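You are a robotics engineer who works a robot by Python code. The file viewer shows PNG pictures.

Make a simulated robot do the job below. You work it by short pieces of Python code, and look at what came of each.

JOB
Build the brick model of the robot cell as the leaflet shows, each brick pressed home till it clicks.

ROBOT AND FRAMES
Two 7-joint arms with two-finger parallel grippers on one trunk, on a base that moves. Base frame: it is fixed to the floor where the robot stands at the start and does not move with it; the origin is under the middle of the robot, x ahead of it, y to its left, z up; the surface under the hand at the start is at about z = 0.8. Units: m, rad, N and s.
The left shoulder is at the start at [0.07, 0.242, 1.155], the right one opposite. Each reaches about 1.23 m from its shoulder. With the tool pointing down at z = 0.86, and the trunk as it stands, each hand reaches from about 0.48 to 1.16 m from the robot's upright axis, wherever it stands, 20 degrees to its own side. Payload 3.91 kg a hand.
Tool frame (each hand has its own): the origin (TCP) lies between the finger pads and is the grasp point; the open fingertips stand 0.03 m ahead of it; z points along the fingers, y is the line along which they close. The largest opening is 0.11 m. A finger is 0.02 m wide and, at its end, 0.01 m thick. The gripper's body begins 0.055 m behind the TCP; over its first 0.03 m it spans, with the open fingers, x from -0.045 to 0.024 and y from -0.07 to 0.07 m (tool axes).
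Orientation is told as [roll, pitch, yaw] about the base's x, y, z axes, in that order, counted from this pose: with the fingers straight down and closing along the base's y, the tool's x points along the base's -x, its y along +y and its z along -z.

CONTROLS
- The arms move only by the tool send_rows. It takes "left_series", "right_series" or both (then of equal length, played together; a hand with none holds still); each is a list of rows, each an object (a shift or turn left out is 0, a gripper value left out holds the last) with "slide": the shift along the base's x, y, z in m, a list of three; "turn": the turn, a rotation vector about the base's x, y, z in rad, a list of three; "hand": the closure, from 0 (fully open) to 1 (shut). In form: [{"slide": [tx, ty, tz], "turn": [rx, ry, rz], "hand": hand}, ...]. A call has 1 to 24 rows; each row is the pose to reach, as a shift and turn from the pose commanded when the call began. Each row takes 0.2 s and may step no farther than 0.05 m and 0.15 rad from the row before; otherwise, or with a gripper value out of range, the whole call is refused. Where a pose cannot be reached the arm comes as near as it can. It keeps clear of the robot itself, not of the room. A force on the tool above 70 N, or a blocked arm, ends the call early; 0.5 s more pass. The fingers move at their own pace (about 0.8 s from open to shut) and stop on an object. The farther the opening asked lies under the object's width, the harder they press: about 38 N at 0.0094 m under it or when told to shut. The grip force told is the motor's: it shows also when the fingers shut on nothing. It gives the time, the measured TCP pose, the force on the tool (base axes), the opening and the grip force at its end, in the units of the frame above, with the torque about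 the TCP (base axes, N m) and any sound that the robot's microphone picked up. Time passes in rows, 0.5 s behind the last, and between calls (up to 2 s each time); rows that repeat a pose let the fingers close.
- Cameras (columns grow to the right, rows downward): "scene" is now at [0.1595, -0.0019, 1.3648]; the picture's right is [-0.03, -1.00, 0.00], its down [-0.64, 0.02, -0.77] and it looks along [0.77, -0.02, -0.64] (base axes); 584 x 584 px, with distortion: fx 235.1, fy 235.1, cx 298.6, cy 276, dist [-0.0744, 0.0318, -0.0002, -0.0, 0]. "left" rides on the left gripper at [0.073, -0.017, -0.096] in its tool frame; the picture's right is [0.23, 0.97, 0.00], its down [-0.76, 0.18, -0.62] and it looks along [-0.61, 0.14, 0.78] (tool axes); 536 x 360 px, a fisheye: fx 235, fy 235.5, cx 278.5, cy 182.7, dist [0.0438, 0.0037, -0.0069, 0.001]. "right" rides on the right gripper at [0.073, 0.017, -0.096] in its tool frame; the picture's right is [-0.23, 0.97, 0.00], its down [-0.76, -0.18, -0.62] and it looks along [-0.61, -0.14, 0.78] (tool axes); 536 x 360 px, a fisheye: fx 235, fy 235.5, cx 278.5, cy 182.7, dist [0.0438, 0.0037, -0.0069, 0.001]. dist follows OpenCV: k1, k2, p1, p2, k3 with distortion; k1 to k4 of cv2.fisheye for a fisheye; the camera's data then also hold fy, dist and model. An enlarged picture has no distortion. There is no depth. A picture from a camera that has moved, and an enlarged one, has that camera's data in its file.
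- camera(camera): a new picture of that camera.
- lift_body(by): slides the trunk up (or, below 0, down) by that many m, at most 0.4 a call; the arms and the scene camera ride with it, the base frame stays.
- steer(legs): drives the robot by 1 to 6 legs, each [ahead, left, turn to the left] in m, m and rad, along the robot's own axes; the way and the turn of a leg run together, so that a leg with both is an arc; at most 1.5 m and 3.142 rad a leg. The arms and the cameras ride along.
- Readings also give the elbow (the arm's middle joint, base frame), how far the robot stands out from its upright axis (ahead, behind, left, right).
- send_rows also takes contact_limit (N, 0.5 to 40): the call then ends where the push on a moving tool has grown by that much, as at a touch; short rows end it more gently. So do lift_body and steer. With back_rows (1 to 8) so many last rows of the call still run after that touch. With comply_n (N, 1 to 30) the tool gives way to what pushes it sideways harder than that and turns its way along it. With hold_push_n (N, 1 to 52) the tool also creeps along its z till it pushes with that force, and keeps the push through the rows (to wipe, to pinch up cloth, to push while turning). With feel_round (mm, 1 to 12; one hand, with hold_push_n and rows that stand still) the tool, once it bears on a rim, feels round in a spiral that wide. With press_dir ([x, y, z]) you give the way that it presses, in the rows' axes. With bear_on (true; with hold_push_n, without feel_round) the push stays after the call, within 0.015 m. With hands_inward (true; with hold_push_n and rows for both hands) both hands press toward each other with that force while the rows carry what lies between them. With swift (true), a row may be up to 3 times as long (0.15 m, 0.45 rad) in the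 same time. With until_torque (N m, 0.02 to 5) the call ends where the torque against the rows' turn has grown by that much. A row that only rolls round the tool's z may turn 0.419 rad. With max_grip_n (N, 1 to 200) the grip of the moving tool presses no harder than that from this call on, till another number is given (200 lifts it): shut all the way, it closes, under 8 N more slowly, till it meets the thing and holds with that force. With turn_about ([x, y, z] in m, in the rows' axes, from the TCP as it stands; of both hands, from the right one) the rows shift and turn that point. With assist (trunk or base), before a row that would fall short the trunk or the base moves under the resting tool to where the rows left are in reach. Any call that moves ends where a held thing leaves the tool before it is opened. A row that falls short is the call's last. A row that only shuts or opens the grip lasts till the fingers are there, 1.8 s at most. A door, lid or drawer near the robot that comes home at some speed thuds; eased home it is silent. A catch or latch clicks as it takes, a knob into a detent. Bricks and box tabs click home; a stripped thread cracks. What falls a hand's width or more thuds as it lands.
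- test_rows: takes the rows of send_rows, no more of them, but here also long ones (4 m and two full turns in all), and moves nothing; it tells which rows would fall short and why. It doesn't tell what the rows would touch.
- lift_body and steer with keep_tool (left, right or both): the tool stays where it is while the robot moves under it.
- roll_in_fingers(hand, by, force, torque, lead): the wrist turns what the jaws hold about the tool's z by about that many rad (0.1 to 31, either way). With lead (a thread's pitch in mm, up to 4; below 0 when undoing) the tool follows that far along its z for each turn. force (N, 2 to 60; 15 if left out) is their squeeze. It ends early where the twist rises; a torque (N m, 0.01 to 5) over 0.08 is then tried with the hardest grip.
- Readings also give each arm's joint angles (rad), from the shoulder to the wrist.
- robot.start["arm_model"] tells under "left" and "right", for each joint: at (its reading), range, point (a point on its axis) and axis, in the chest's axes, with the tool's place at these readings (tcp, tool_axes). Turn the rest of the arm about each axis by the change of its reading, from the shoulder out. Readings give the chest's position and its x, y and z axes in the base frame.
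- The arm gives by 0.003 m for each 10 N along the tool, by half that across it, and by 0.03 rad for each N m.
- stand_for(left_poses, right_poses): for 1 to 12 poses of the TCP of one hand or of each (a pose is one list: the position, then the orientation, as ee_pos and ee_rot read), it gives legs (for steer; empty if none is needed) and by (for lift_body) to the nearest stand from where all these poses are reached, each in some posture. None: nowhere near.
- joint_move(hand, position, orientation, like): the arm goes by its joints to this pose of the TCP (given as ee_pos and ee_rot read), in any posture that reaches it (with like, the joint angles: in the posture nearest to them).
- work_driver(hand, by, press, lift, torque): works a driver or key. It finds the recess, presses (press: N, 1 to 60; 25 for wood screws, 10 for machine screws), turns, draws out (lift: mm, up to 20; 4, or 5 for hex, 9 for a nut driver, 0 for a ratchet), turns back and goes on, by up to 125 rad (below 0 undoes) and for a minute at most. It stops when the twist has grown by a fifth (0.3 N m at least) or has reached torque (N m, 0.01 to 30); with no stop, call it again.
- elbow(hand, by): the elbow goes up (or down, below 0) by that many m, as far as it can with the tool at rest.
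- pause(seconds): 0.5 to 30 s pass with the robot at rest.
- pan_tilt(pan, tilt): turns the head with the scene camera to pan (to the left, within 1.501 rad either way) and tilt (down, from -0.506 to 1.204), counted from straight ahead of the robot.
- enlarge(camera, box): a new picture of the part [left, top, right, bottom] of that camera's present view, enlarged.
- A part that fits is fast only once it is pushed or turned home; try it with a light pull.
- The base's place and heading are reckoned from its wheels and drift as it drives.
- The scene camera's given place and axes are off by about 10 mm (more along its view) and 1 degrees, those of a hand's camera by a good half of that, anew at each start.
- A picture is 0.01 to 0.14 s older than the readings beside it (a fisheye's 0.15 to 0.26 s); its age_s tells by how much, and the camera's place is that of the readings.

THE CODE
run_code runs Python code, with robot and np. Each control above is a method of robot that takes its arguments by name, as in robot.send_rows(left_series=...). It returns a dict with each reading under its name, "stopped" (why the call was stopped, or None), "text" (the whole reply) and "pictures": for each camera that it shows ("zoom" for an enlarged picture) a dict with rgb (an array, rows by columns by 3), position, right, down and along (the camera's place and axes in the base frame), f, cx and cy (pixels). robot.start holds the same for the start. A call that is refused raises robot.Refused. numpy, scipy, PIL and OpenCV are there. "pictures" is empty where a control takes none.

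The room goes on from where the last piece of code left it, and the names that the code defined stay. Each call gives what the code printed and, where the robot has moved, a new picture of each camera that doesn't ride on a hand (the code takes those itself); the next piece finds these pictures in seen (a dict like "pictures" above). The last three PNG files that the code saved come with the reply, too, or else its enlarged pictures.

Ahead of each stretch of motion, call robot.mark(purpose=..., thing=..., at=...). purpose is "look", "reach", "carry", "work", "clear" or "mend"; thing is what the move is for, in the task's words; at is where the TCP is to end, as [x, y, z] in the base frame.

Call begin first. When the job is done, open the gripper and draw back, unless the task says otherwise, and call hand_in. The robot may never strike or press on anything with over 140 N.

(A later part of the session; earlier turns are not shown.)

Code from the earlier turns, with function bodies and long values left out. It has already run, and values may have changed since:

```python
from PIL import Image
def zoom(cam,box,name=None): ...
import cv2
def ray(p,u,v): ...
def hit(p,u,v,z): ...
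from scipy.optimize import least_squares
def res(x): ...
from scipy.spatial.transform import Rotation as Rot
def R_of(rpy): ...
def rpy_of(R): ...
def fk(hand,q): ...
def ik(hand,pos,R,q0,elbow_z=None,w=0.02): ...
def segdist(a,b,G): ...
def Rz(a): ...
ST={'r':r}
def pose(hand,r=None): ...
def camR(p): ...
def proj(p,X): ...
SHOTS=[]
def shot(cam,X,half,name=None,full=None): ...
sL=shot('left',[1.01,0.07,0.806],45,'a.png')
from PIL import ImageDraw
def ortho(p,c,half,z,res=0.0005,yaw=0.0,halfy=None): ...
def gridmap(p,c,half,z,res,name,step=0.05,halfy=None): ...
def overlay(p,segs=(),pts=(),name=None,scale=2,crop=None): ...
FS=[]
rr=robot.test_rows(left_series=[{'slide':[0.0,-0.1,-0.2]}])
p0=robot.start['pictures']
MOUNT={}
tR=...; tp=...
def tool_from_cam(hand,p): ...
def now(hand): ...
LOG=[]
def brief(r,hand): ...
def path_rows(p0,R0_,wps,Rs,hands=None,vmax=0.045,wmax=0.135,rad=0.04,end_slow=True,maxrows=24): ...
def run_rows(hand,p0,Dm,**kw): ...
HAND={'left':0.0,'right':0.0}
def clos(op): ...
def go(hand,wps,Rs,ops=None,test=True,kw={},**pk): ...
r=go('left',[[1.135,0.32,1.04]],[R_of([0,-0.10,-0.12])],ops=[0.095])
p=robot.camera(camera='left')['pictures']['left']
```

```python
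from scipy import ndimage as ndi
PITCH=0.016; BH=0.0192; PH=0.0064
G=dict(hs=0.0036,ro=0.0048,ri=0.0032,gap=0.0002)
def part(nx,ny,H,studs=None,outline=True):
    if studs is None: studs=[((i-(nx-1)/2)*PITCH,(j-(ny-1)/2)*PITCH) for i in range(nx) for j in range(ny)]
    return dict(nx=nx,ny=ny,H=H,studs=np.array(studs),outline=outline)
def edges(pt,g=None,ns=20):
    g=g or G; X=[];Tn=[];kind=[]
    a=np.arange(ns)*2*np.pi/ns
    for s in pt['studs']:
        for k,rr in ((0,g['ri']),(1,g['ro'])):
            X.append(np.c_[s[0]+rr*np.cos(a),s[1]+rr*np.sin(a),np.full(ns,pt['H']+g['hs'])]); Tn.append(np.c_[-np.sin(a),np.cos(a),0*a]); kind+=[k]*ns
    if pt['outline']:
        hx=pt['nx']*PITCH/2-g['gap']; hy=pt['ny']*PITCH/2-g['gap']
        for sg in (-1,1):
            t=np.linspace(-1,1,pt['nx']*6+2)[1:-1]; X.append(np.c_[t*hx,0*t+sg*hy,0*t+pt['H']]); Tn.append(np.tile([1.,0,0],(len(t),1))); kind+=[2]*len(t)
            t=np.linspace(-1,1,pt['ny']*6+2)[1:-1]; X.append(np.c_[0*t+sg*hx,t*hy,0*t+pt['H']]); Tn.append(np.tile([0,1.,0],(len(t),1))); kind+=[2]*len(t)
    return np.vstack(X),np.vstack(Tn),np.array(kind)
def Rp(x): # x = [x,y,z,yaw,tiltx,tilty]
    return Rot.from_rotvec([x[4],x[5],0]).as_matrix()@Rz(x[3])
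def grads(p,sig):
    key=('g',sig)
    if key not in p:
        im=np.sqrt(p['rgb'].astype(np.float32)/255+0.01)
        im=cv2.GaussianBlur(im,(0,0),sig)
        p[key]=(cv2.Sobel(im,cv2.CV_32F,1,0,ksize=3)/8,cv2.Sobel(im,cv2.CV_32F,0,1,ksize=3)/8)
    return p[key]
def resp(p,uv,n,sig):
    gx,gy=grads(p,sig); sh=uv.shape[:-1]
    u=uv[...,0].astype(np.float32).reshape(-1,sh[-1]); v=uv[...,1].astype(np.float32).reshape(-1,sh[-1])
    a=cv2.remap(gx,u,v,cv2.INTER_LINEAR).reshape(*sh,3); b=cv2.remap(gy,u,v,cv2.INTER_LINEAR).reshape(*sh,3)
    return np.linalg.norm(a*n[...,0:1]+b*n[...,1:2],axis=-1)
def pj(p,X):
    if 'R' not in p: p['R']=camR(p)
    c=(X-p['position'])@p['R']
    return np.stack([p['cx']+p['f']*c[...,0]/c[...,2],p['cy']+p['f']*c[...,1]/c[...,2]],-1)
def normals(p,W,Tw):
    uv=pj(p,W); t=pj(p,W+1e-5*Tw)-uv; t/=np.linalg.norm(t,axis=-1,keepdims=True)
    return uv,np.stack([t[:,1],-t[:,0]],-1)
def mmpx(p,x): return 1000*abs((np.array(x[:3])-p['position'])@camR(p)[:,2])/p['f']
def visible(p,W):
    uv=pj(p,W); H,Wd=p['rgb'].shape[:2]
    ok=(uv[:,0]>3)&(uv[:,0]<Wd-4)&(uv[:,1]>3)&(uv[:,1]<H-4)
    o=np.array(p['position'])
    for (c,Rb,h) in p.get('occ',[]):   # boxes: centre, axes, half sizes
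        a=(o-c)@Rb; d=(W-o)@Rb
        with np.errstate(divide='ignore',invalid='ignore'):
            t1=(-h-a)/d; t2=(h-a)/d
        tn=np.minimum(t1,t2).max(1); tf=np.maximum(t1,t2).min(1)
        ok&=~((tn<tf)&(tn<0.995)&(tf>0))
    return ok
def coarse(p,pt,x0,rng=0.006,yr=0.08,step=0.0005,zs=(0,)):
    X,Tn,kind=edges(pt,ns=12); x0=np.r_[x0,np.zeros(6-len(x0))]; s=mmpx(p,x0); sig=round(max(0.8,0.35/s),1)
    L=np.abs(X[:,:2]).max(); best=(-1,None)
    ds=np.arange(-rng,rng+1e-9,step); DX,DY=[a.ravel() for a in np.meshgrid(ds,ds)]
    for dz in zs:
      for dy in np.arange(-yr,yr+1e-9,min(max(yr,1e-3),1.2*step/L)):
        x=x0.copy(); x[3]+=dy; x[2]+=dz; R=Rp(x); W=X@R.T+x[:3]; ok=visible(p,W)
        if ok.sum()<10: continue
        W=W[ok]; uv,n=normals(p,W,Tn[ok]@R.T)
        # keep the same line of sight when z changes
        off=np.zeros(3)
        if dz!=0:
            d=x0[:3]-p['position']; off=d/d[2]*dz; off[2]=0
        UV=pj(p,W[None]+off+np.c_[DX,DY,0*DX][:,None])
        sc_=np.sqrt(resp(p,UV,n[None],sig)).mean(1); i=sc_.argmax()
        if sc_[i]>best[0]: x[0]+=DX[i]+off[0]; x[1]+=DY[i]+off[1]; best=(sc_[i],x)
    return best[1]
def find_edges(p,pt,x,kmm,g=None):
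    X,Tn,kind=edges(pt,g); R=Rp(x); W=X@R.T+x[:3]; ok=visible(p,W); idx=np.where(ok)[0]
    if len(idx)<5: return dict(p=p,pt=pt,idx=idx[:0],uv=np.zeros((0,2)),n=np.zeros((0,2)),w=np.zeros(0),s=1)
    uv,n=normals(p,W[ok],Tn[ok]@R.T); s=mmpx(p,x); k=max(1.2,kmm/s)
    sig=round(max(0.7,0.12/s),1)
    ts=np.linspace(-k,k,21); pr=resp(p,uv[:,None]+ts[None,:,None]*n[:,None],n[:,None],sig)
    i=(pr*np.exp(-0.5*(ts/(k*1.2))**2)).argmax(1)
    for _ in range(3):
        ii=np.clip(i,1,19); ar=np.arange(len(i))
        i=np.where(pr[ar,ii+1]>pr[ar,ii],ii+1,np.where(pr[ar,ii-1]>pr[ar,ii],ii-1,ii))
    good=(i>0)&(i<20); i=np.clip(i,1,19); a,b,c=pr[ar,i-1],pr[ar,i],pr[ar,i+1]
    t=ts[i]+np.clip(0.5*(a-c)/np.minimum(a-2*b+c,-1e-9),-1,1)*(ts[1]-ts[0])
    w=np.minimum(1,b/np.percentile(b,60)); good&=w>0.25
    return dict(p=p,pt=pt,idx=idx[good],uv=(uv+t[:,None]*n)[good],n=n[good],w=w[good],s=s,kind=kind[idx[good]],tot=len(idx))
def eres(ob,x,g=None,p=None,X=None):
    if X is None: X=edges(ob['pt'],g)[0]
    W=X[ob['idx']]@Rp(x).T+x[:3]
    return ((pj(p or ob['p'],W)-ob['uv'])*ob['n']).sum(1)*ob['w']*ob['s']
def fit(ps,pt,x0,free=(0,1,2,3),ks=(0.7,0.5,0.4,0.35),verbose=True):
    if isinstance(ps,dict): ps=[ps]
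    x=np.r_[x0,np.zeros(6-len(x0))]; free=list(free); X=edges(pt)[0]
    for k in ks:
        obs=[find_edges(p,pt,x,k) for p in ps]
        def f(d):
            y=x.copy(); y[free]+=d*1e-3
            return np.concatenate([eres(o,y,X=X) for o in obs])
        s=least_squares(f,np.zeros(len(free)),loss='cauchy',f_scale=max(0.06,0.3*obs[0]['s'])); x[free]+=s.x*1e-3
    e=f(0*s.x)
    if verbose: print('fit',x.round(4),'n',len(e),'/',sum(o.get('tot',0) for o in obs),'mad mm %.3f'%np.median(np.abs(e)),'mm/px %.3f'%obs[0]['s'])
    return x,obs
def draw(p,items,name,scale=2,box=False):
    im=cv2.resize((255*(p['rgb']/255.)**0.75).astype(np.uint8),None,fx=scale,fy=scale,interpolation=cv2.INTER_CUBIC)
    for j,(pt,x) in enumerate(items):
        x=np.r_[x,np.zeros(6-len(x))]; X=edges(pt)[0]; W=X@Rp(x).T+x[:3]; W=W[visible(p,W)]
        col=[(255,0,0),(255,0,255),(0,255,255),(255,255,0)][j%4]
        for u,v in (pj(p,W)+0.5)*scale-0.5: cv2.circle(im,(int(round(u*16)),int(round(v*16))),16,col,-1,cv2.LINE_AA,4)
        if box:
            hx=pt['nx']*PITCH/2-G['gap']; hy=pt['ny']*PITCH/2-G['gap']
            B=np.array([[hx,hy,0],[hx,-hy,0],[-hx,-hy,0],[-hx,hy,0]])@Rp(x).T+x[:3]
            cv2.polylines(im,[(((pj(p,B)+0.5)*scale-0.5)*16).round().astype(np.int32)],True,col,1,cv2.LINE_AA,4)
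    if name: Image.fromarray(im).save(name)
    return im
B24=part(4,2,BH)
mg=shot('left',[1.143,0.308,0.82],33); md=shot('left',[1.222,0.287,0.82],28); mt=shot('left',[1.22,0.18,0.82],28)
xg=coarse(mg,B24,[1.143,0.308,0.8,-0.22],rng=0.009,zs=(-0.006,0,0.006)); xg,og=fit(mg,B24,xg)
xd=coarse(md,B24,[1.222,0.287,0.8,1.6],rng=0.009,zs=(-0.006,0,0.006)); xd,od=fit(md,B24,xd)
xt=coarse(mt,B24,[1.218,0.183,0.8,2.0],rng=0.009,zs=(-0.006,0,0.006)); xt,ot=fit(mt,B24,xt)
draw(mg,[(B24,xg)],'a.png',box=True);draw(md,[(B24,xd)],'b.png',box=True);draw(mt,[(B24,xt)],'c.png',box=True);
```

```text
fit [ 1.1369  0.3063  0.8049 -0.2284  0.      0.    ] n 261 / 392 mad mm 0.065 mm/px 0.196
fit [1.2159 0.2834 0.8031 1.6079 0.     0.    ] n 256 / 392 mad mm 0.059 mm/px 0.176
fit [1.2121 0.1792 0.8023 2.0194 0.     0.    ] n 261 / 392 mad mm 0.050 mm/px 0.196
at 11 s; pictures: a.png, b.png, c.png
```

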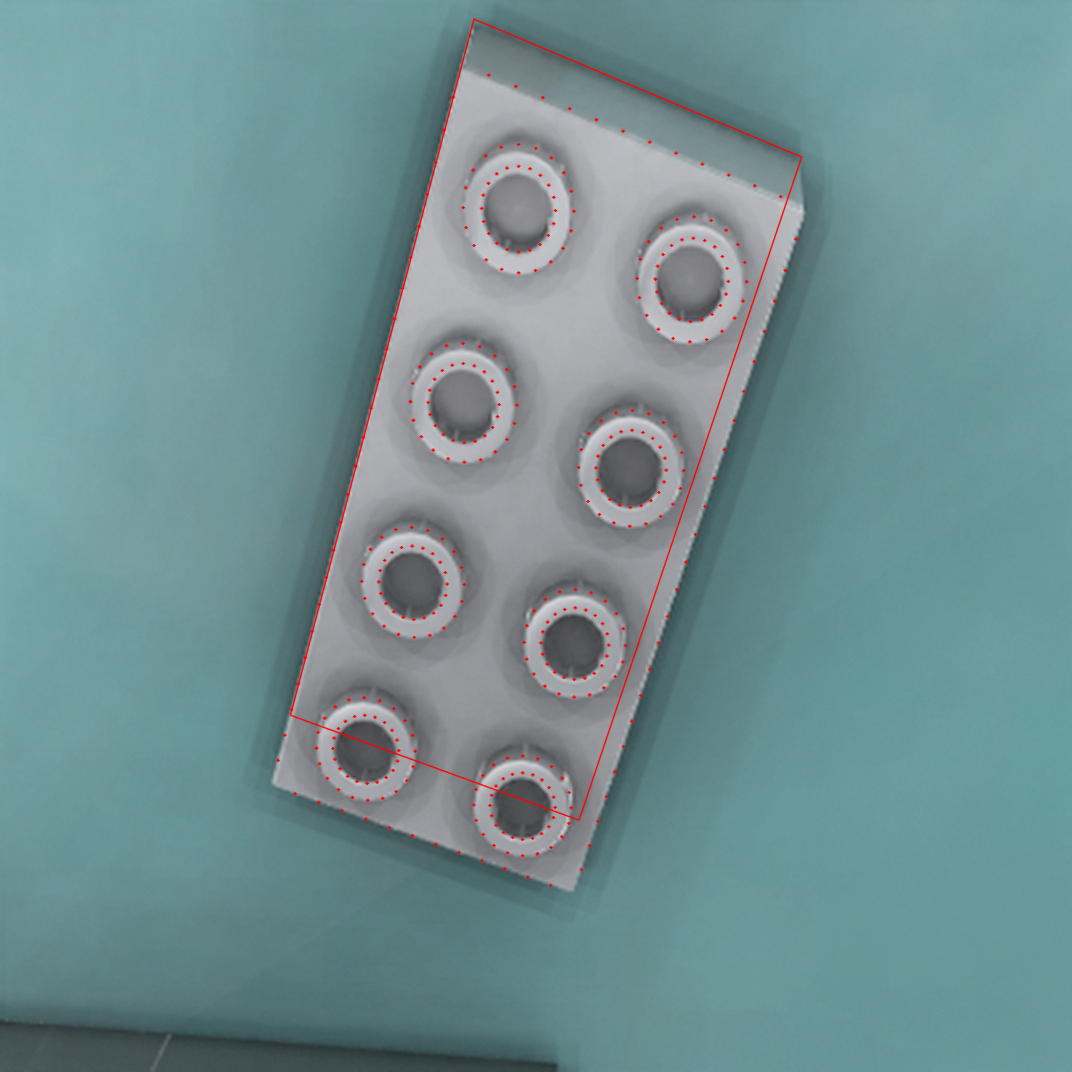

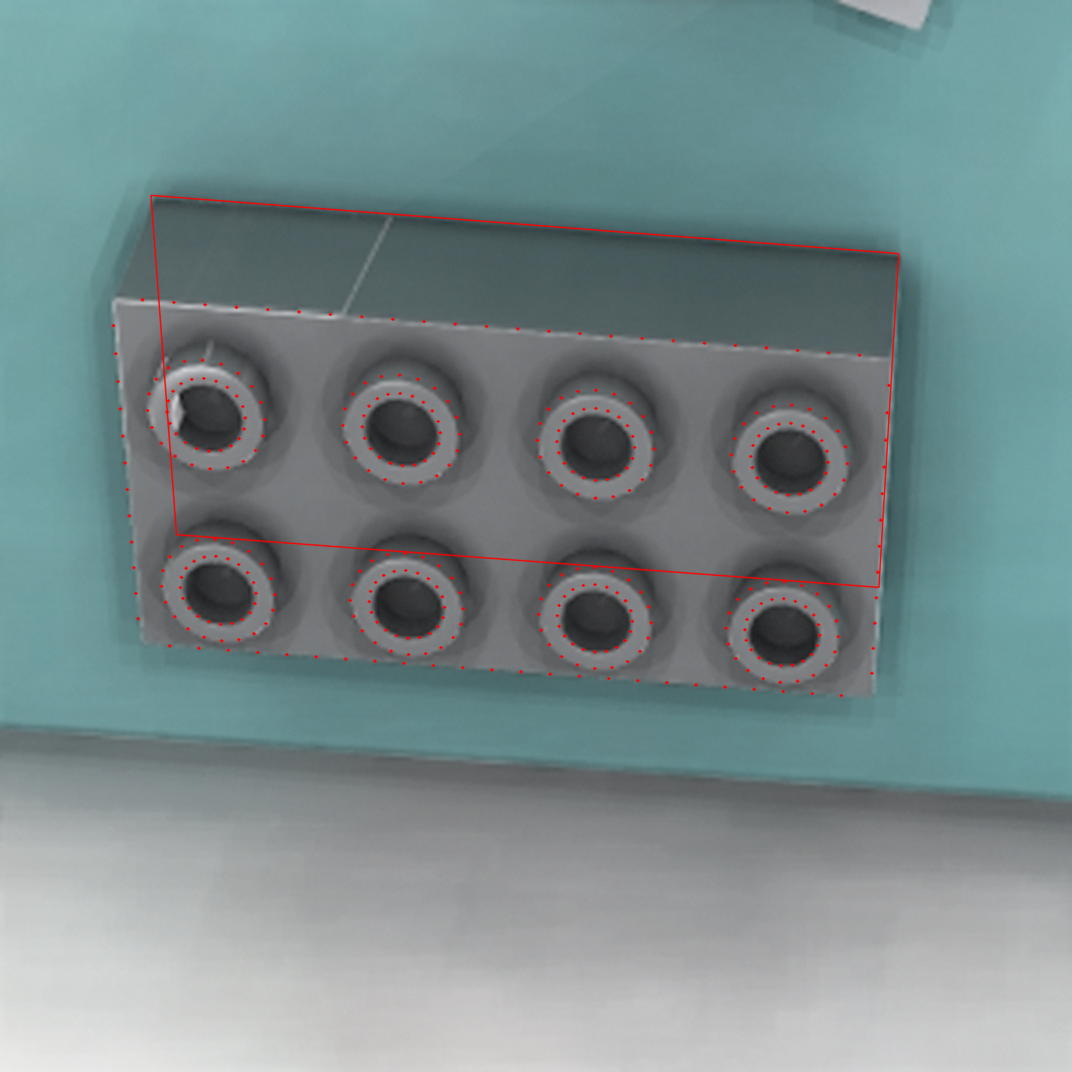

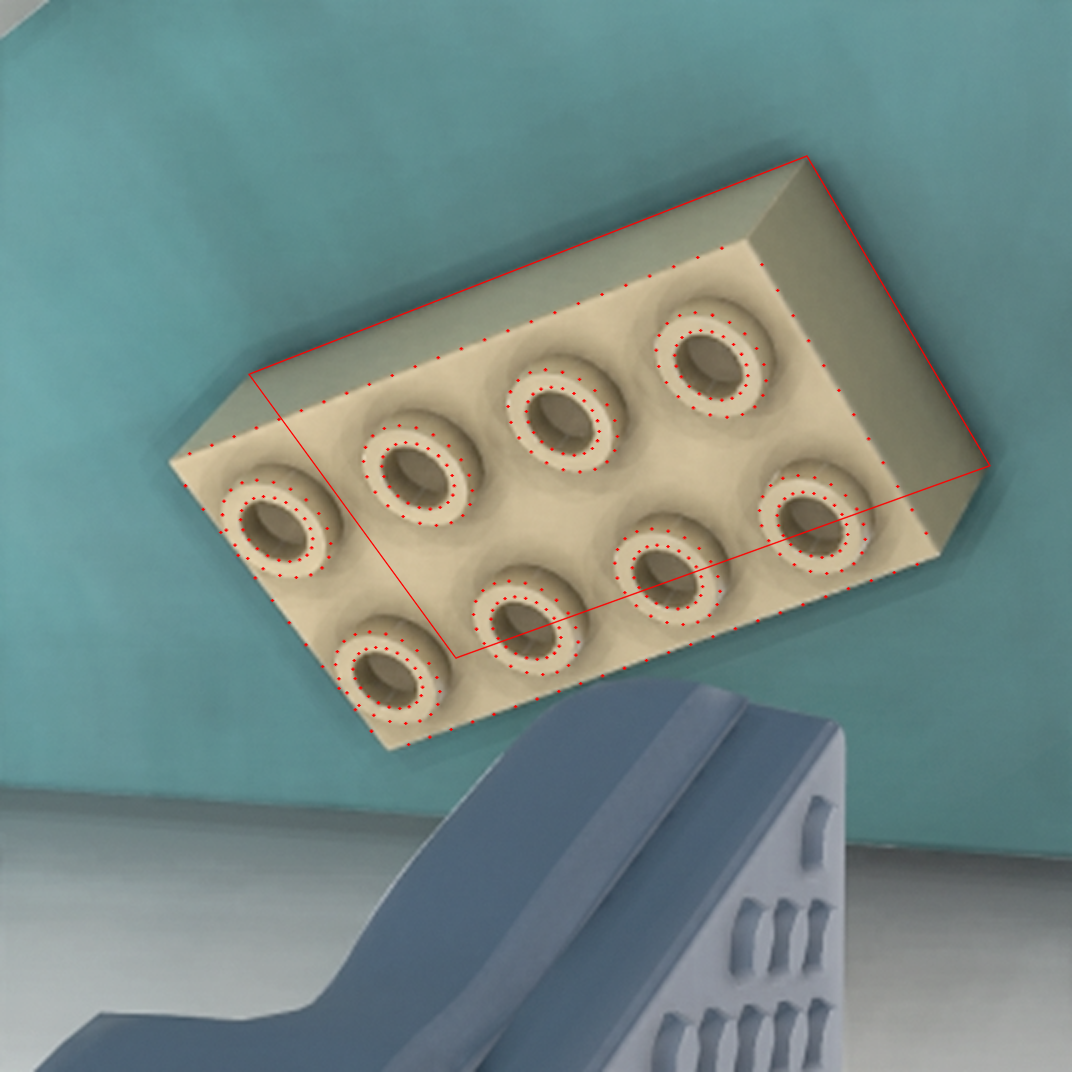

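```python
G.update(ri=0.00285,ro=0.0047,hs=0.0044)
xs=[xg.copy(),xd.copy(),xt.copy()]; pics=[mg,md,mt]
keys=['ri','ro','hs','gap']
for it in range(5):
    obs=[find_edges(p,B24,x,0.6 if it<3 else 0.4) for p,x in zip(pics,xs)]
    def f(d):
        g={k:G[k]+d[i]*1e-3 for i,k in enumerate(keys)}; X=edges(B24,g)[0]
        return np.concatenate([eres(o,x+np.r_[d[4+4*j:8+4*j]*1e-3,0,0],X=X) for j,(o,x) in enumerate(zip(obs,xs))])
    s=least_squares(f,np.zeros(16),loss='cauchy',f_scale=0.06)
    for i,k in enumerate(keys): G[k]+=s.x[i]*1e-3
    xs=[x+np.r_[s.x[4+4*j:8+4*j]*1e-3,0,0] for j,x in enumerate(xs)]
    print({k:round(v*1000,3) for k,v in G.items()},np.median(np.abs(s.fun)).round(3),len(s.fun))
for x in xs: print(x.round(4))
xg,xd,xt=xs
draw(mt,[(B24,xt)],'c.png',box=True);
# table's back edge and the wall's foot
pm=robot.camera(camera='left')['pictures']['left']
print('back edge',hit(md,0,362,0.802).round(4),hit(md,535,397,0.802).round(4))
print('wall foot (skirting top ~0.08?)',[hit(pm,u,v,0.0).round(3) for u,v in ((340,48),(420,62),(500,90))])
zoom('left',[300,20,400,150],'a.png');
```

```text
{'hs': np.float64(4.154), 'ro': np.float64(4.63), 'ri': np.float64(2.92), 'gap': np.float64(0.156)} 0.027 1157
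{'hs': np.float64(4.157), 'ro': np.float64(4.636), 'ri': np.float64(2.928), 'gap': np.float64(0.153)} 0.028 1159
{'hs': np.float64(4.153), 'ro': np.float64(4.635), 'ri': np.float64(2.928), 'gap': np.float64(0.152)} 0.027 1159
{'hs': np.float64(4.15), 'ro': np.float64(4.635), 'ri': np.float64(2.929), 'gap': np.float64(0.154)} 0.028 1158
{'hs': np.float64(4.148), 'ro': np.float64(4.634), 'ri': np.float64(2.929), 'gap': np.float64(0.154)} 0.029 1158
[ 1.1374  0.3062  0.8038 -0.2284  0.      0.    ]
[1.2158 0.2835 0.8034 1.6083 0.     0.    ]
[1.212  0.1792 0.8022 2.0198 0.     0.    ]
back edge [1.2553 0.2349 0.802 ] [1.2507 0.3359 0.802 ]
wall foot (skirting top ~0.08?) [array([1.242, 0.597, 0.   ]), array([1.209, 1.026, 0.   ]), array([1.18 , 1.674, 0.   ])]
at 11 s; pictures: c.png, a.png
```

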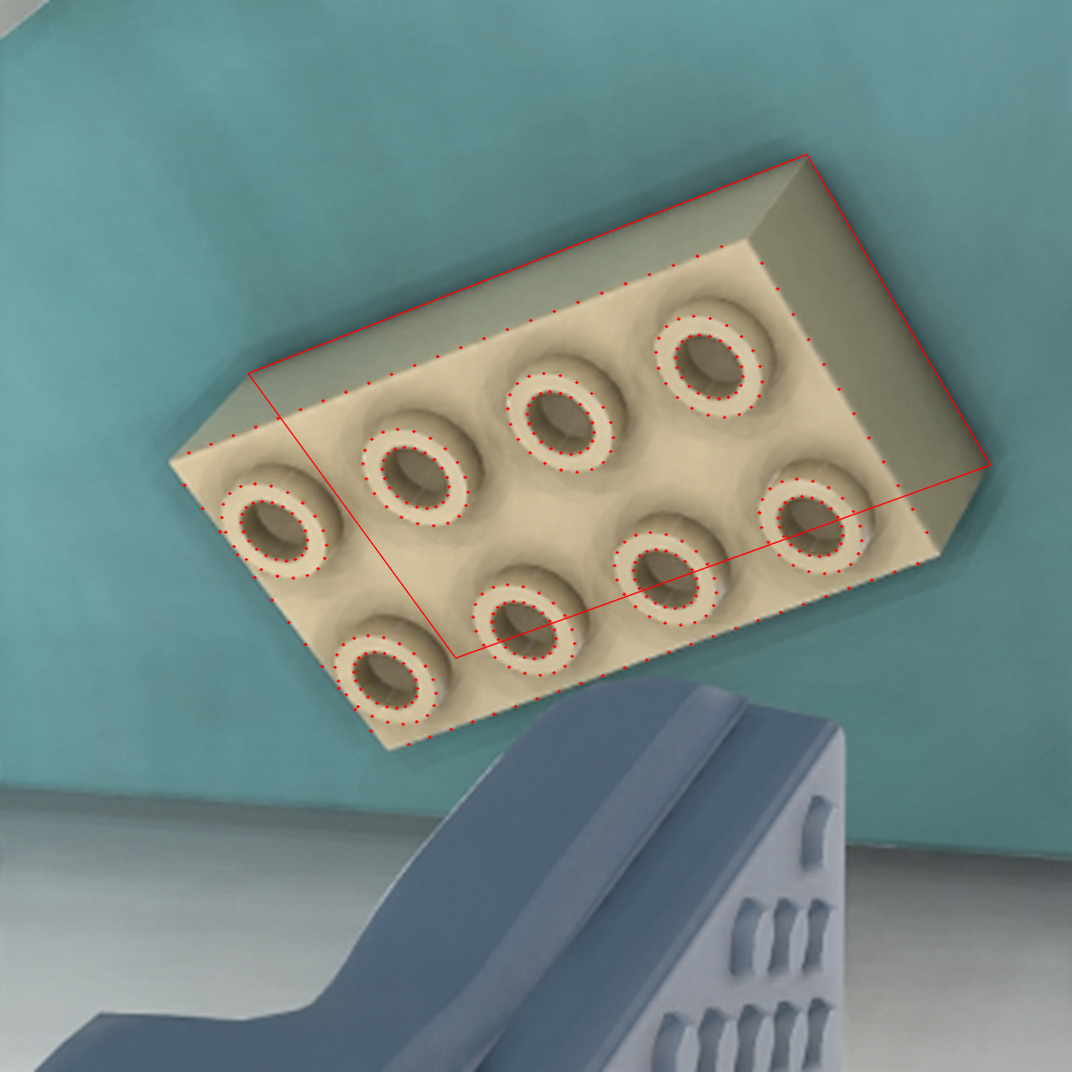

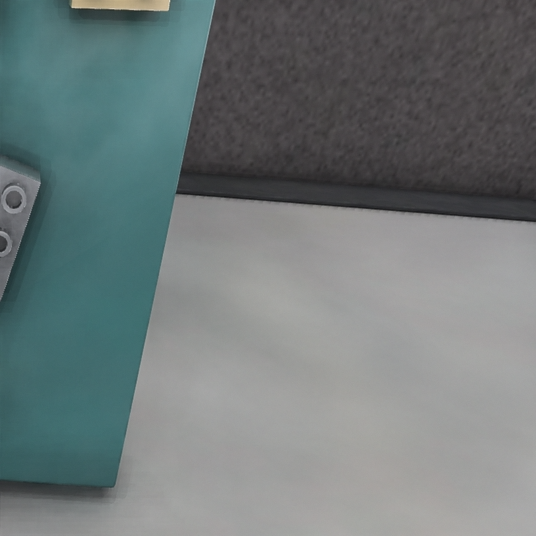

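```python
G.update(hs=0.00415,ro=0.004635,ri=0.00293,gap=0.00015)
def intool(z,Mt=None):
    t,Rm=Mt or MOUNT[z['cam']]
    q={k:z[k] for k in('rgb','f','cx','cy')}; q.update(position=t,right=Rm[:,0],down=Rm[:,1],along=Rm[:,2]); return q
# picked points on the pads' edges (pictures at scale 2)
Lm=[(0,'tip',[(733,290),(737,420),(741,560)]),(0,'xp',[(715,283),(560,470),(320,762),(80,1060)]),(0,'xm',[(730,603),(590,820),(436,1065)]),
    (1,'tip',[(478,218),(410,345),(342,470)]),(1,'xm',[(342,508),(455,780),(571,1065)]),(1,'xp',[(500,222),(600,412),(722,632)])]
def fres(d,yb=0.0005,w=0.01):
    t0,Rm0=MOUNT['left']; Mt=(t0+d[:3]*1e-3,Rot.from_rotvec(d[3:6]*1e-3).as_matrix()@Rm0); out=[]
    for i,k,pts in Lm:
        q=intool(FS[i],Mt); y=(-1,1)[i]*(0.055+yb)
        A,B={'tip':([w,y,0.03],[-w,y,0.03]),'xp':([w,y,0.03],[w,y,-0.01]),'xm':([-w,y,0.03],[-w,y,-0.01])}[k]
        a,b=pj(q,np.array([A,B])); n=np.array([(b-a)[1],-(b-a)[0]]); n/=np.linalg.norm(n)
        out+=[((np.array(pp)+0.5)/2-0.5-a)@n for pp in pts]
    return np.array(out)
print(fres(np.zeros(6)).round(1))
for yb in (0,0.0005,0.001):
    s=least_squares(lambda d:np.r_[fres(d,yb),d[:3]/5,d[3:6]/9],np.zeros(6)); print(yb,s.x.round(2),np.abs(s.fun[:-6]).mean().round(2))
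    t0,Rm0=MOUNT['left']; dR=Rot.from_rotvec(s.x[3:6]*1e-3).as_matrix()
    print('   shift of a point seen at the tip (mm)',((t0+s.x[:3]*1e-3+dR@(np.array([0,0,0.03])-t0)-[0,0,0.03])*1000).round(2))
# level check: free tilt on the bricks and the plate
for p_,x_ in ((mg,xg),(md,xd),(mt,xt)): fit(p_,B24,x_,free=range(6),ks=(0.4,0.35))
BASE=part(12,8,PH)
xb=coarse(sL,BASE,[1.0,0.07,0.8,1.845],rng=0.008,yr=0.03,step=0.001); xb,ob=fit(sL,BASE,xb,free=range(6),ks=(1.0,0.8,0.7,0.7))
draw(sL,[(BASE,xb)],'a.png',box=True);
```

```text
[-12.3 -11.4 -10.6 -17.  -21.6 -28.1 -32.8 -14.9 -18.4 -20.6   5.4   6.
   6.    6.8   6.2   4.6   6.6   3.    1.5]
0 [-1.78  1.98  3.34  8.82 -4.42 -0.33] 1.6
   shift of a point seen at the tip (mm) [-2.33  0.9   3.16]
0.0005 [-1.13  1.98  2.21  9.45 -4.48  0.22] 1.33
   shift of a point seen at the tip (mm) [-1.7   0.77  2.03]
0.001 [-0.49  1.97  1.08 10.07 -4.56  0.76] 1.14
   shift of a point seen at the tip (mm) [-1.07  0.65  0.91]
fit [ 1.1371  0.3063  0.8043 -0.228   0.0046  0.0063] n 388 / 392 mad mm 0.037 mm/px 0.196
fit [1.2155 0.2837 0.8036 1.6101 0.004  0.0048] n 378 / 392 mad mm 0.024 mm/px 0.176
fit [1.2118e+00 1.7940e-01 8.0260e-01 2.0205e+00 1.8000e-03 2.7000e-03] n 390 / 392 mad mm 0.024 mm/px 0.196
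fit [1.0062e+00 7.5500e-02 7.9860e-01 1.8430e+00 5.6000e-03 1.1000e-03] n 3454 / 4080 mad mm 0.101 mm/px 0.672
at 11 s; pictures: a.png
```

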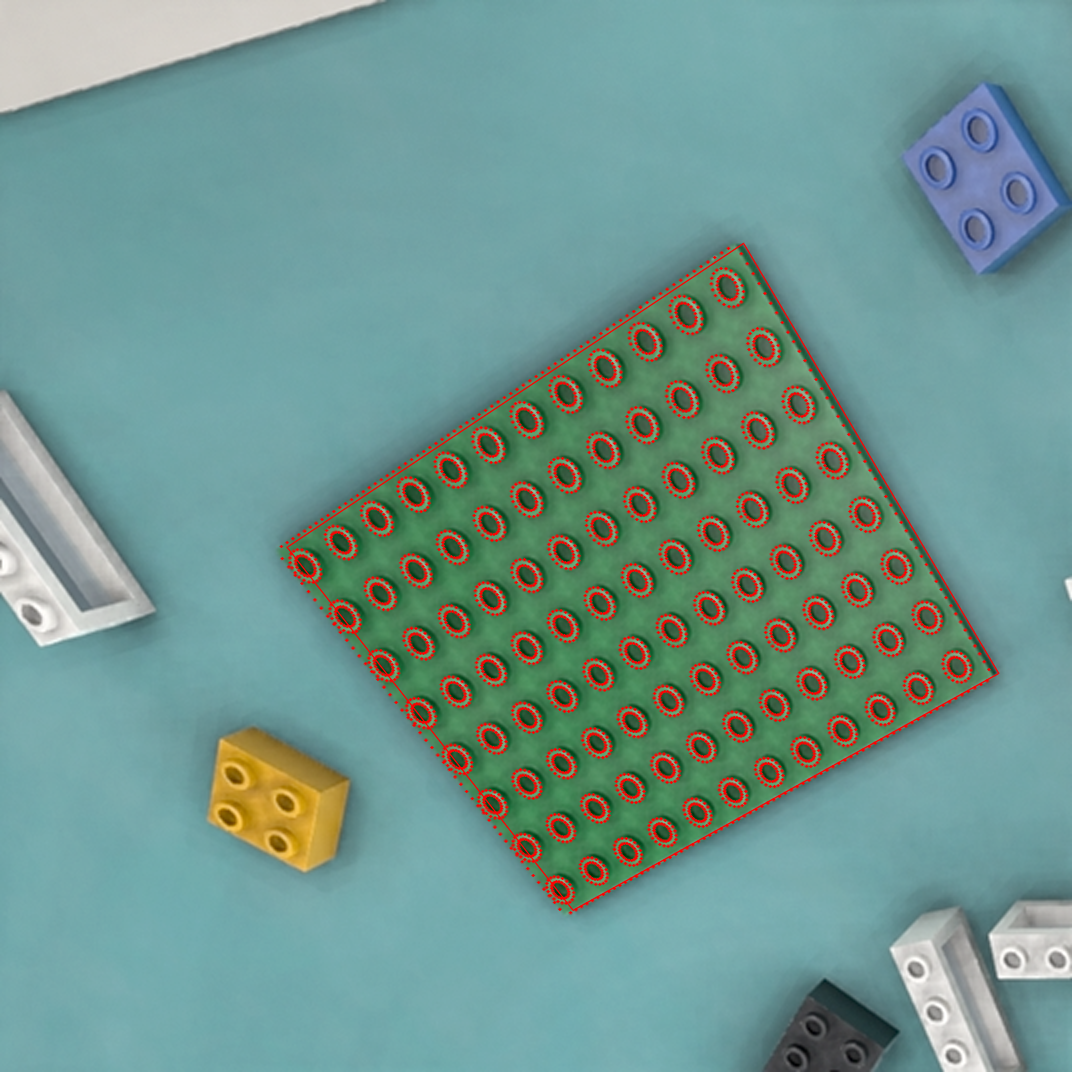

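```python
def nominal(sg):
    ph=0.2290; ps=np.arccos(0.7817)
    rt=np.array([sg*np.sin(ph),np.cos(ph),0]); al=np.array([-np.cos(ph)*np.sin(ps),sg*np.sin(ph)*np.sin(ps),np.cos(ps)])
    return np.array([0.073,-sg*0.017,-0.096]),np.c_[rt,np.cross(al,rt),al]
MOUNT={'left':nominal(1),'right':nominal(-1)}
s=least_squares(lambda d:np.r_[fres(d,0.00075),d[:3]/5,d[3:6]/9],np.zeros(6)); print(s.x.round(2))
def cal_from(hand,d): return (MOUNT[hand][0]+d[:3]*1e-3,Rot.from_rotvec(d[3:6]*1e-3).as_matrix()@MOUNT[hand][1])
DCAL={'left':s.x.copy(),'right':np.zeros(6)}
OPEN={'left':0.0958,'right':0.11}
def recal(z):
    t,Rm=cal_from(z['cam'],DCAL[z['cam']]); Rw=z['toolR']@Rm
    z.update(position=z['tcp']+z['toolR']@t,right=Rw[:,0],down=Rw[:,1],along=Rw[:,2],R=Rw)
    occ=[]
    for sg in (-1,1):
        o=z['open']/2
        occ.append((z['tcp']+z['toolR']@np.array([0,sg*(o+0.0055),-0.0125]),z['toolR'],np.array([0.0108,0.0062,0.0433])))
        occ.append((z['tcp']+z['toolR']@np.array([0,sg*(o+0.009),-0.028]),z['toolR'],np.array([0.0115,0.0095,0.03])))
    occ.append((z['tcp']+z['toolR']@np.array([-0.01,0,-0.07]),z['toolR'],np.array([0.036,0.072,0.016])))
    z['occ']=occ; return z
def fullpic(cam):
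    z=dict(robot.camera(camera=cam)['pictures'][cam]); z['cam']=cam
    if cam!='scene':
        z['tcp'],z['toolR']=tool_from_cam(cam,z); z['open']=ST['r'][cam+'_opening']; recal(z)
    return z
def shot(cam,X,half,name=None):
    full=fullpic(cam); u,v=proj(full,np.array(X,float))[0]; H,W=full['rgb'].shape[:2]; half=int(half)
    u=int(round(np.clip(u,half,W-half))); v=int(round(np.clip(v,half,H-half)))
    z=dict(robot.enlarge(camera=cam,box=[u-half,v-half,u+half,v+half])['pictures']['zoom']); z['cam']=cam; z['id']=len(SHOTS); z['t']=ST['r']['time']
    if cam!='scene':
        z['tcp'],z['toolR']=tool_from_cam(cam,z); z['open']=full['open']; recal(z)
    SHOTS.append(z)
    if name: Image.fromarray(z['rgb']).save(name)
    return z
def look(cam,pt,x,name=None,margin=0.008):
    """enlarged picture that just holds the part"""
    full=fullpic(cam); x=np.r_[x,np.zeros(6-len(x))]
    hx=pt['nx']*PITCH/2+margin; hy=pt['ny']*PITCH/2+margin
    W=np.array([[a*hx,b*hy,c] for a in(-1,1) for b in(-1,1) for c in (pt['H']-0.006,pt['H']+0.005)])@Rp(x).T+x[:3]
    uv=proj(full,W); half=int(np.clip(np.ceil((uv.max(0)-uv.min(0)).max()/2),30,175)); c=(uv.max(0)+uv.min(0))/2
    o=full['position']; X=o+0.2*ray(full,*c)
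    return shot(cam,X,half,name)
for z in (sL,mg,md,mt):
    z['tcp'],z['toolR']=tool_from_cam('left',z); z['open']=0.11 if z is sL else 0.0958; recal(z)
for p_,x_ in ((mg,xg),(md,xd),(mt,xt)):
    x_=coarse(p_,B24,x_[:4],rng=0.003,yr=0.0); fit(p_,B24,x_,free=range(6))
xb=coarse(sL,BASE,xb[:4],rng=0.006,yr=0.0,step=0.001); xb,_=fit(sL,BASE,xb,free=range(6),ks=(1.0,0.8,0.7,0.7))
xd=coarse(md,B24,xd[:4],rng=0.003,yr=0.0); xd,_=fit(md,B24,xd)
def toolR(yaw,lean=0.0): return R_of([0,-lean,yaw])
def tcp_for(F,R): return np.array(F)-0.03*R[:,2]
Rg=toolR(xd[3]-np.pi/2,0.24)
F=xd[:3]+[0.001,0,0.0085]
r=go('left',[tcp_for(F+[-0.002,0,0.032],Rg)],[Rg],ops=[0.086])
z=look('left',B24,xd); x=coarse(z,B24,xd[:4],rng=0.005,yr=0.03,zs=(-0.003,0,0.003)); x,_=fit(z,B24,x); fit(z,B24,x,free=range(6))
draw(z,[(B24,x)],'a.png',box=True); print(now('left')[0],rpy_of(now('left')[1]))
shot('scene',[1.2,0.28,0.92],45,'b.png');
```

```text
[-0.79  2.    1.65  5.69 -3.12  1.4 ]
fit [ 1.1391  0.3061  0.803  -0.2299 -0.0014  0.004 ] n 388 / 392 mad mm 0.037 mm/px 0.196
fit [ 1.2175  0.2833  0.8027  1.6081 -0.0018  0.0024] n 378 / 392 mad mm 0.024 mm/px 0.176
fit [ 1.2135e+00  1.7910e-01  8.0230e-01  2.0189e+00 -3.1000e-03 -8.0000e-04] n 362 / 364 mad mm 0.024 mm/px 0.196
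fit [ 1.0077e+00  7.2700e-02  7.9910e-01  1.8416e+00 -9.0000e-04  3.0000e-04] n 3454 / 4080 mad mm 0.101 mm/px 0.672
fit [1.2175 0.2833 0.8026 1.609  0.     0.    ] n 378 / 392 mad mm 0.024 mm/px 0.176
t 12.8 pos [1.209, 0.2822, 0.8717] rot [0.002, -0.238, 0.033] F [0.5, 0.0, -0.2] T [0.01, -0.01, 0.0] open 0.0868 0.1 elbow [0.8731, 0.6792, 1.1934] stop None
  >> ["left joints allow a turn about the tool's z of: [4.363, -2.793]"]
fit [1.2185 0.2829 0.7999 1.6095 0.     0.    ] n 375 / 392 mad mm 0.025 mm/px 0.200
fit [ 1.2186  0.2828  0.7999  1.6079 -0.0025 -0.0035] n 374 / 392 mad mm 0.023 mm/px 0.200
[1.209367   0.28418011 0.87184804] [ 0.00110728 -0.23814051  0.03295173]
at 13 s; pictures: scene, a.png, b.png
```

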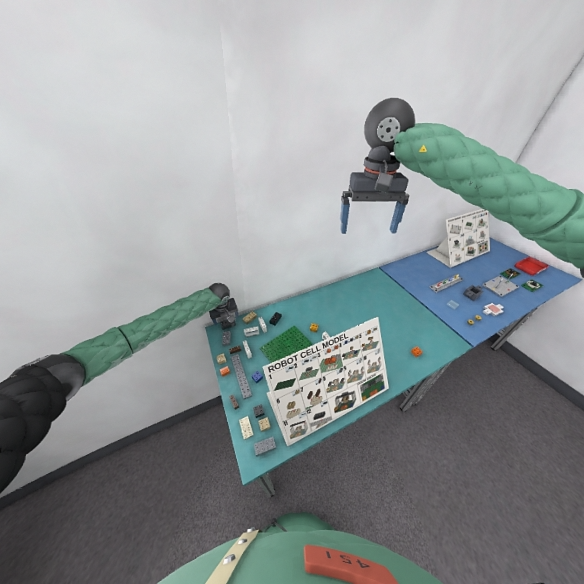

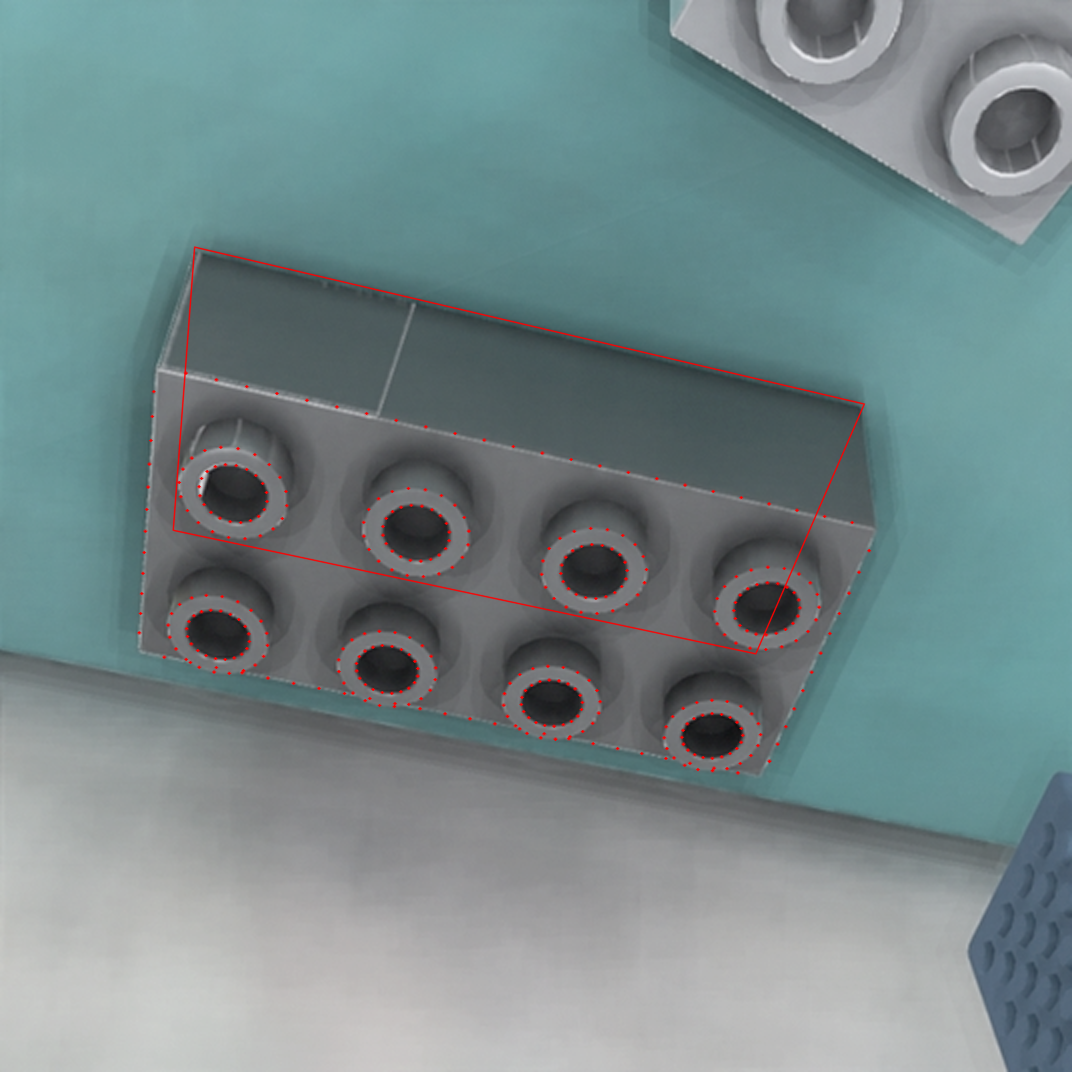

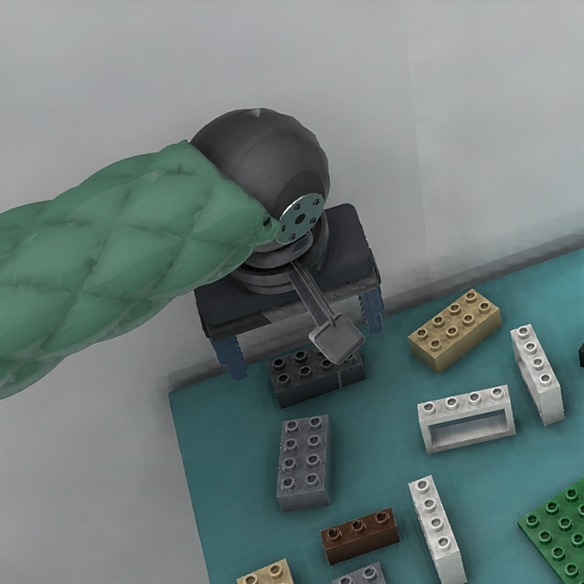

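```python
scf=fullpic('scene')
zl=zoom('scene',[255,305,400,450]); zl=dict(zl)
Image.fromarray(zl['rgb']).save('a.png')
```

```text
at 13 s; pictures: a.png
```

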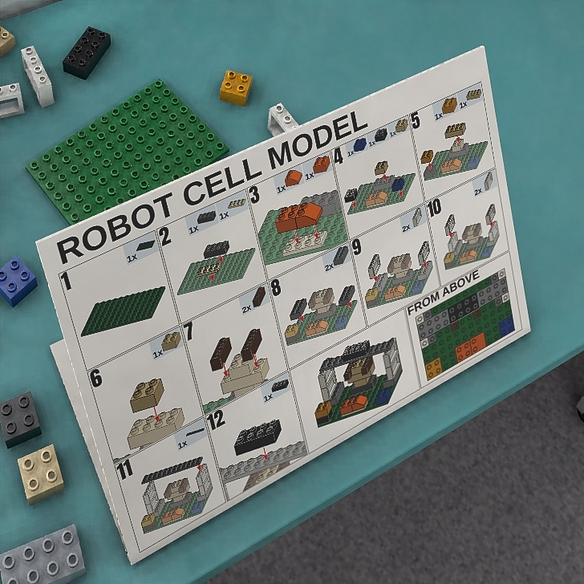

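```python
cs=[(36,241),(484,46),(529,329),(133,564)]
rs=[ray(zl,*c) for c in cs]; o=np.array(zl['position'])
def res(x):
    Pp=[o+r_*t for r_,t in zip(rs,x)]
    return [*(Pp[0]-Pp[1]-(Pp[3]-Pp[2])), (Pp[2][2]+Pp[3][2])/2-0.805]
s=least_squares(res,[0.8]*4); LEAF=[o+r_*t for r_,t in zip(rs,s.x)]
print(np.round(LEAF,3))
gr=np.array([LEAF[3]+(LEAF[2]-LEAF[3])*a+(LEAF[0]-LEAF[3])*b for a in np.linspace(0,1,44) for b in np.linspace(0,1,31)])
def leafpic(a0,a1,b0,b1,name,W=1000):
    c=LEAF[0]+(LEAF[1]-LEAF[0])*(a0+a1)/2+(LEAF[3]-LEAF[0])*(b0+b1)/2
    z=shot('scene',c,24); H=int(W*(b1-b0)*0.303/((a1-a0)*0.427))
    A,B=np.meshgrid(np.linspace(a0,a1,W),np.linspace(b0,b1,H))
    X=LEAF[0]+(LEAF[1]-LEAF[0])*A[...,None]+(LEAF[3]-LEAF[0])*B[...,None]
    uv=pj(z,X).astype(np.float32); im=cv2.remap(z['rgb'],uv[...,0],uv[...,1],cv2.INTER_CUBIC)
    Image.fromarray(im).save(name); return im
fin=leafpic(0.40,0.69,0.69,0.98,'a.png'); st4=leafpic(0.59,0.79,0.13,0.42,'b.png'); st8=leafpic(0.40,0.60,0.41,0.70,'c.png')
```

```text
[[ 0.794  0.216  1.074]
 [ 0.815 -0.207  1.067]
 [ 0.669 -0.216  0.802]
 [ 0.647  0.207  0.808]]
at 13 s; pictures: a.png, b.png, c.png
```

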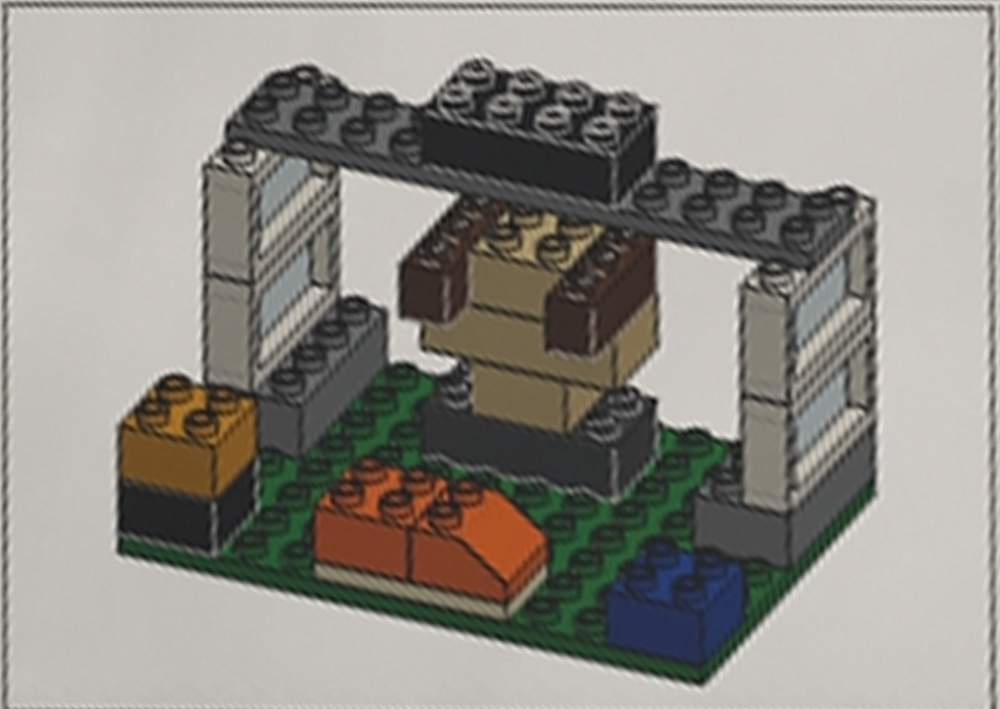

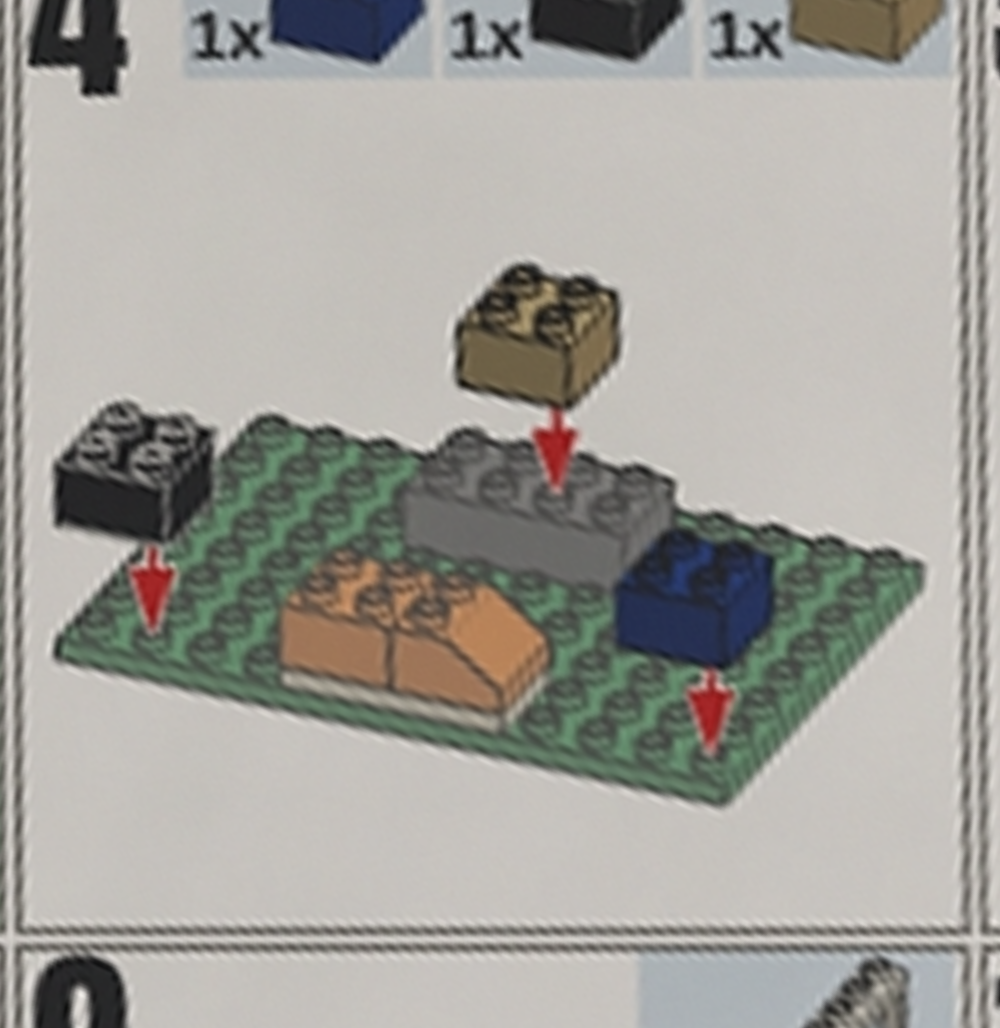

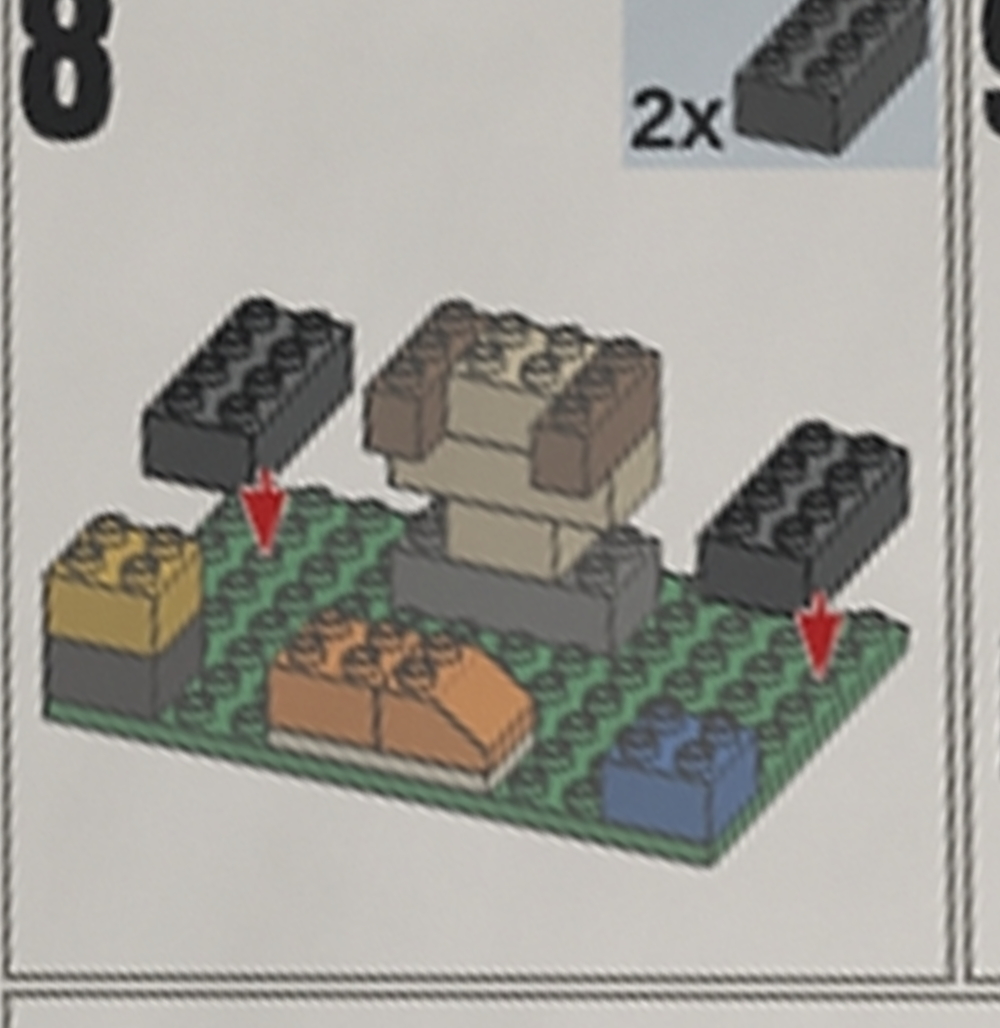

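```python
def grasp(hand,tcp,R,width,**kw):
    p0,Rc=now(hand); d=np.array(tcp)-p0; rv=Rot.from_matrix(R@Rc.T).as_rotvec()
    L=np.linalg.norm(d); fr=[0.3,0.65,0.9,1.0] if L>0.015 else [0.5,0.9,1.0]
    rows=[]
    for f_ in fr:
        g_=min(1,f_*1.7); rows.append({'slide':[d[0]*g_,d[1]*g_,d[2]*f_],'turn':(rv*g_).tolist()})
    rows.append(dict(rows[-1])); rows.append(dict(rows[-1],hand=1.0))
    r=robot.send_rows(**{hand+'_series':rows},**kw); HAND[hand]=1.0; brief(r,hand); return r
def to_tool(z,x):
    return z['toolR'].T@(np.array(x[:3])-z['tcp']), z['toolR'].T@Rp(np.r_[x,np.zeros(6-len(x))])
def x_of(pos,R):
    zc=R[:,2]; ax=np.cross([0,0,1],zc); n=np.linalg.norm(ax); rv=ax/n*np.arctan2(n,zc[2]) if n>1e-9 else np.zeros(3)
    Ry=Rot.from_rotvec(-rv).as_matrix()@R
    return np.r_[pos,np.arctan2(Ry[1,0],Ry[0,0]),rv[0],rv[1]]
def from_tool(tp,tR,h): return x_of(tp+tR@h[0],tR@h[1])
xd=x; Rg=toolR(xd[3]-np.pi/2,0.24); F=xd[:3]+[0.001,0,0.0085]
r=grasp('left',tcp_for(F,Rg),Rg,0.064)
z=look('left',B24,xd); x=coarse(z,B24,xd[:4],rng=0.004,yr=0.03,zs=(-0.002,0,0.002)); x,_=fit(z,B24,x,free=range(6))
draw(z,[(B24,x)],'a.png',box=True); HELD=to_tool(z,x); print(HELD[0].round(5),HELD[1].round(4)); print(now('left')[0],rpy_of(now('left')[1]),tcp_for(F,Rg))
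```

```text
t 15.1 pos [1.2132, 0.2804, 0.8376] rot [0.001, -0.239, 0.042] F [-1.0, 0.4, 1.5] T [0.03, 0.03, 0.01] open 0.0625 38.1 elbow [0.8719, 0.6663, 1.1787] stop None
  >> ["left joints allow a turn about the tool's z of: [4.363, -2.793]"]
fit [ 1.2176  0.2824  0.7998  1.6172 -0.0017 -0.0036] n 326 / 371 mad mm 0.030 mm/px 0.198
[ 0.00326 -0.00011  0.03845] [[ 0.0047  0.9726 -0.2325]
 [ 1.     -0.0042  0.0026]
 [ 0.0015 -0.2325 -0.9726]]
[1.21168627 0.28218882 0.83794622] [ 0.00070143 -0.23819302  0.04207589] [1.21239896 0.28259292 0.83757148]
at 15 s; pictures: scene, a.png
```

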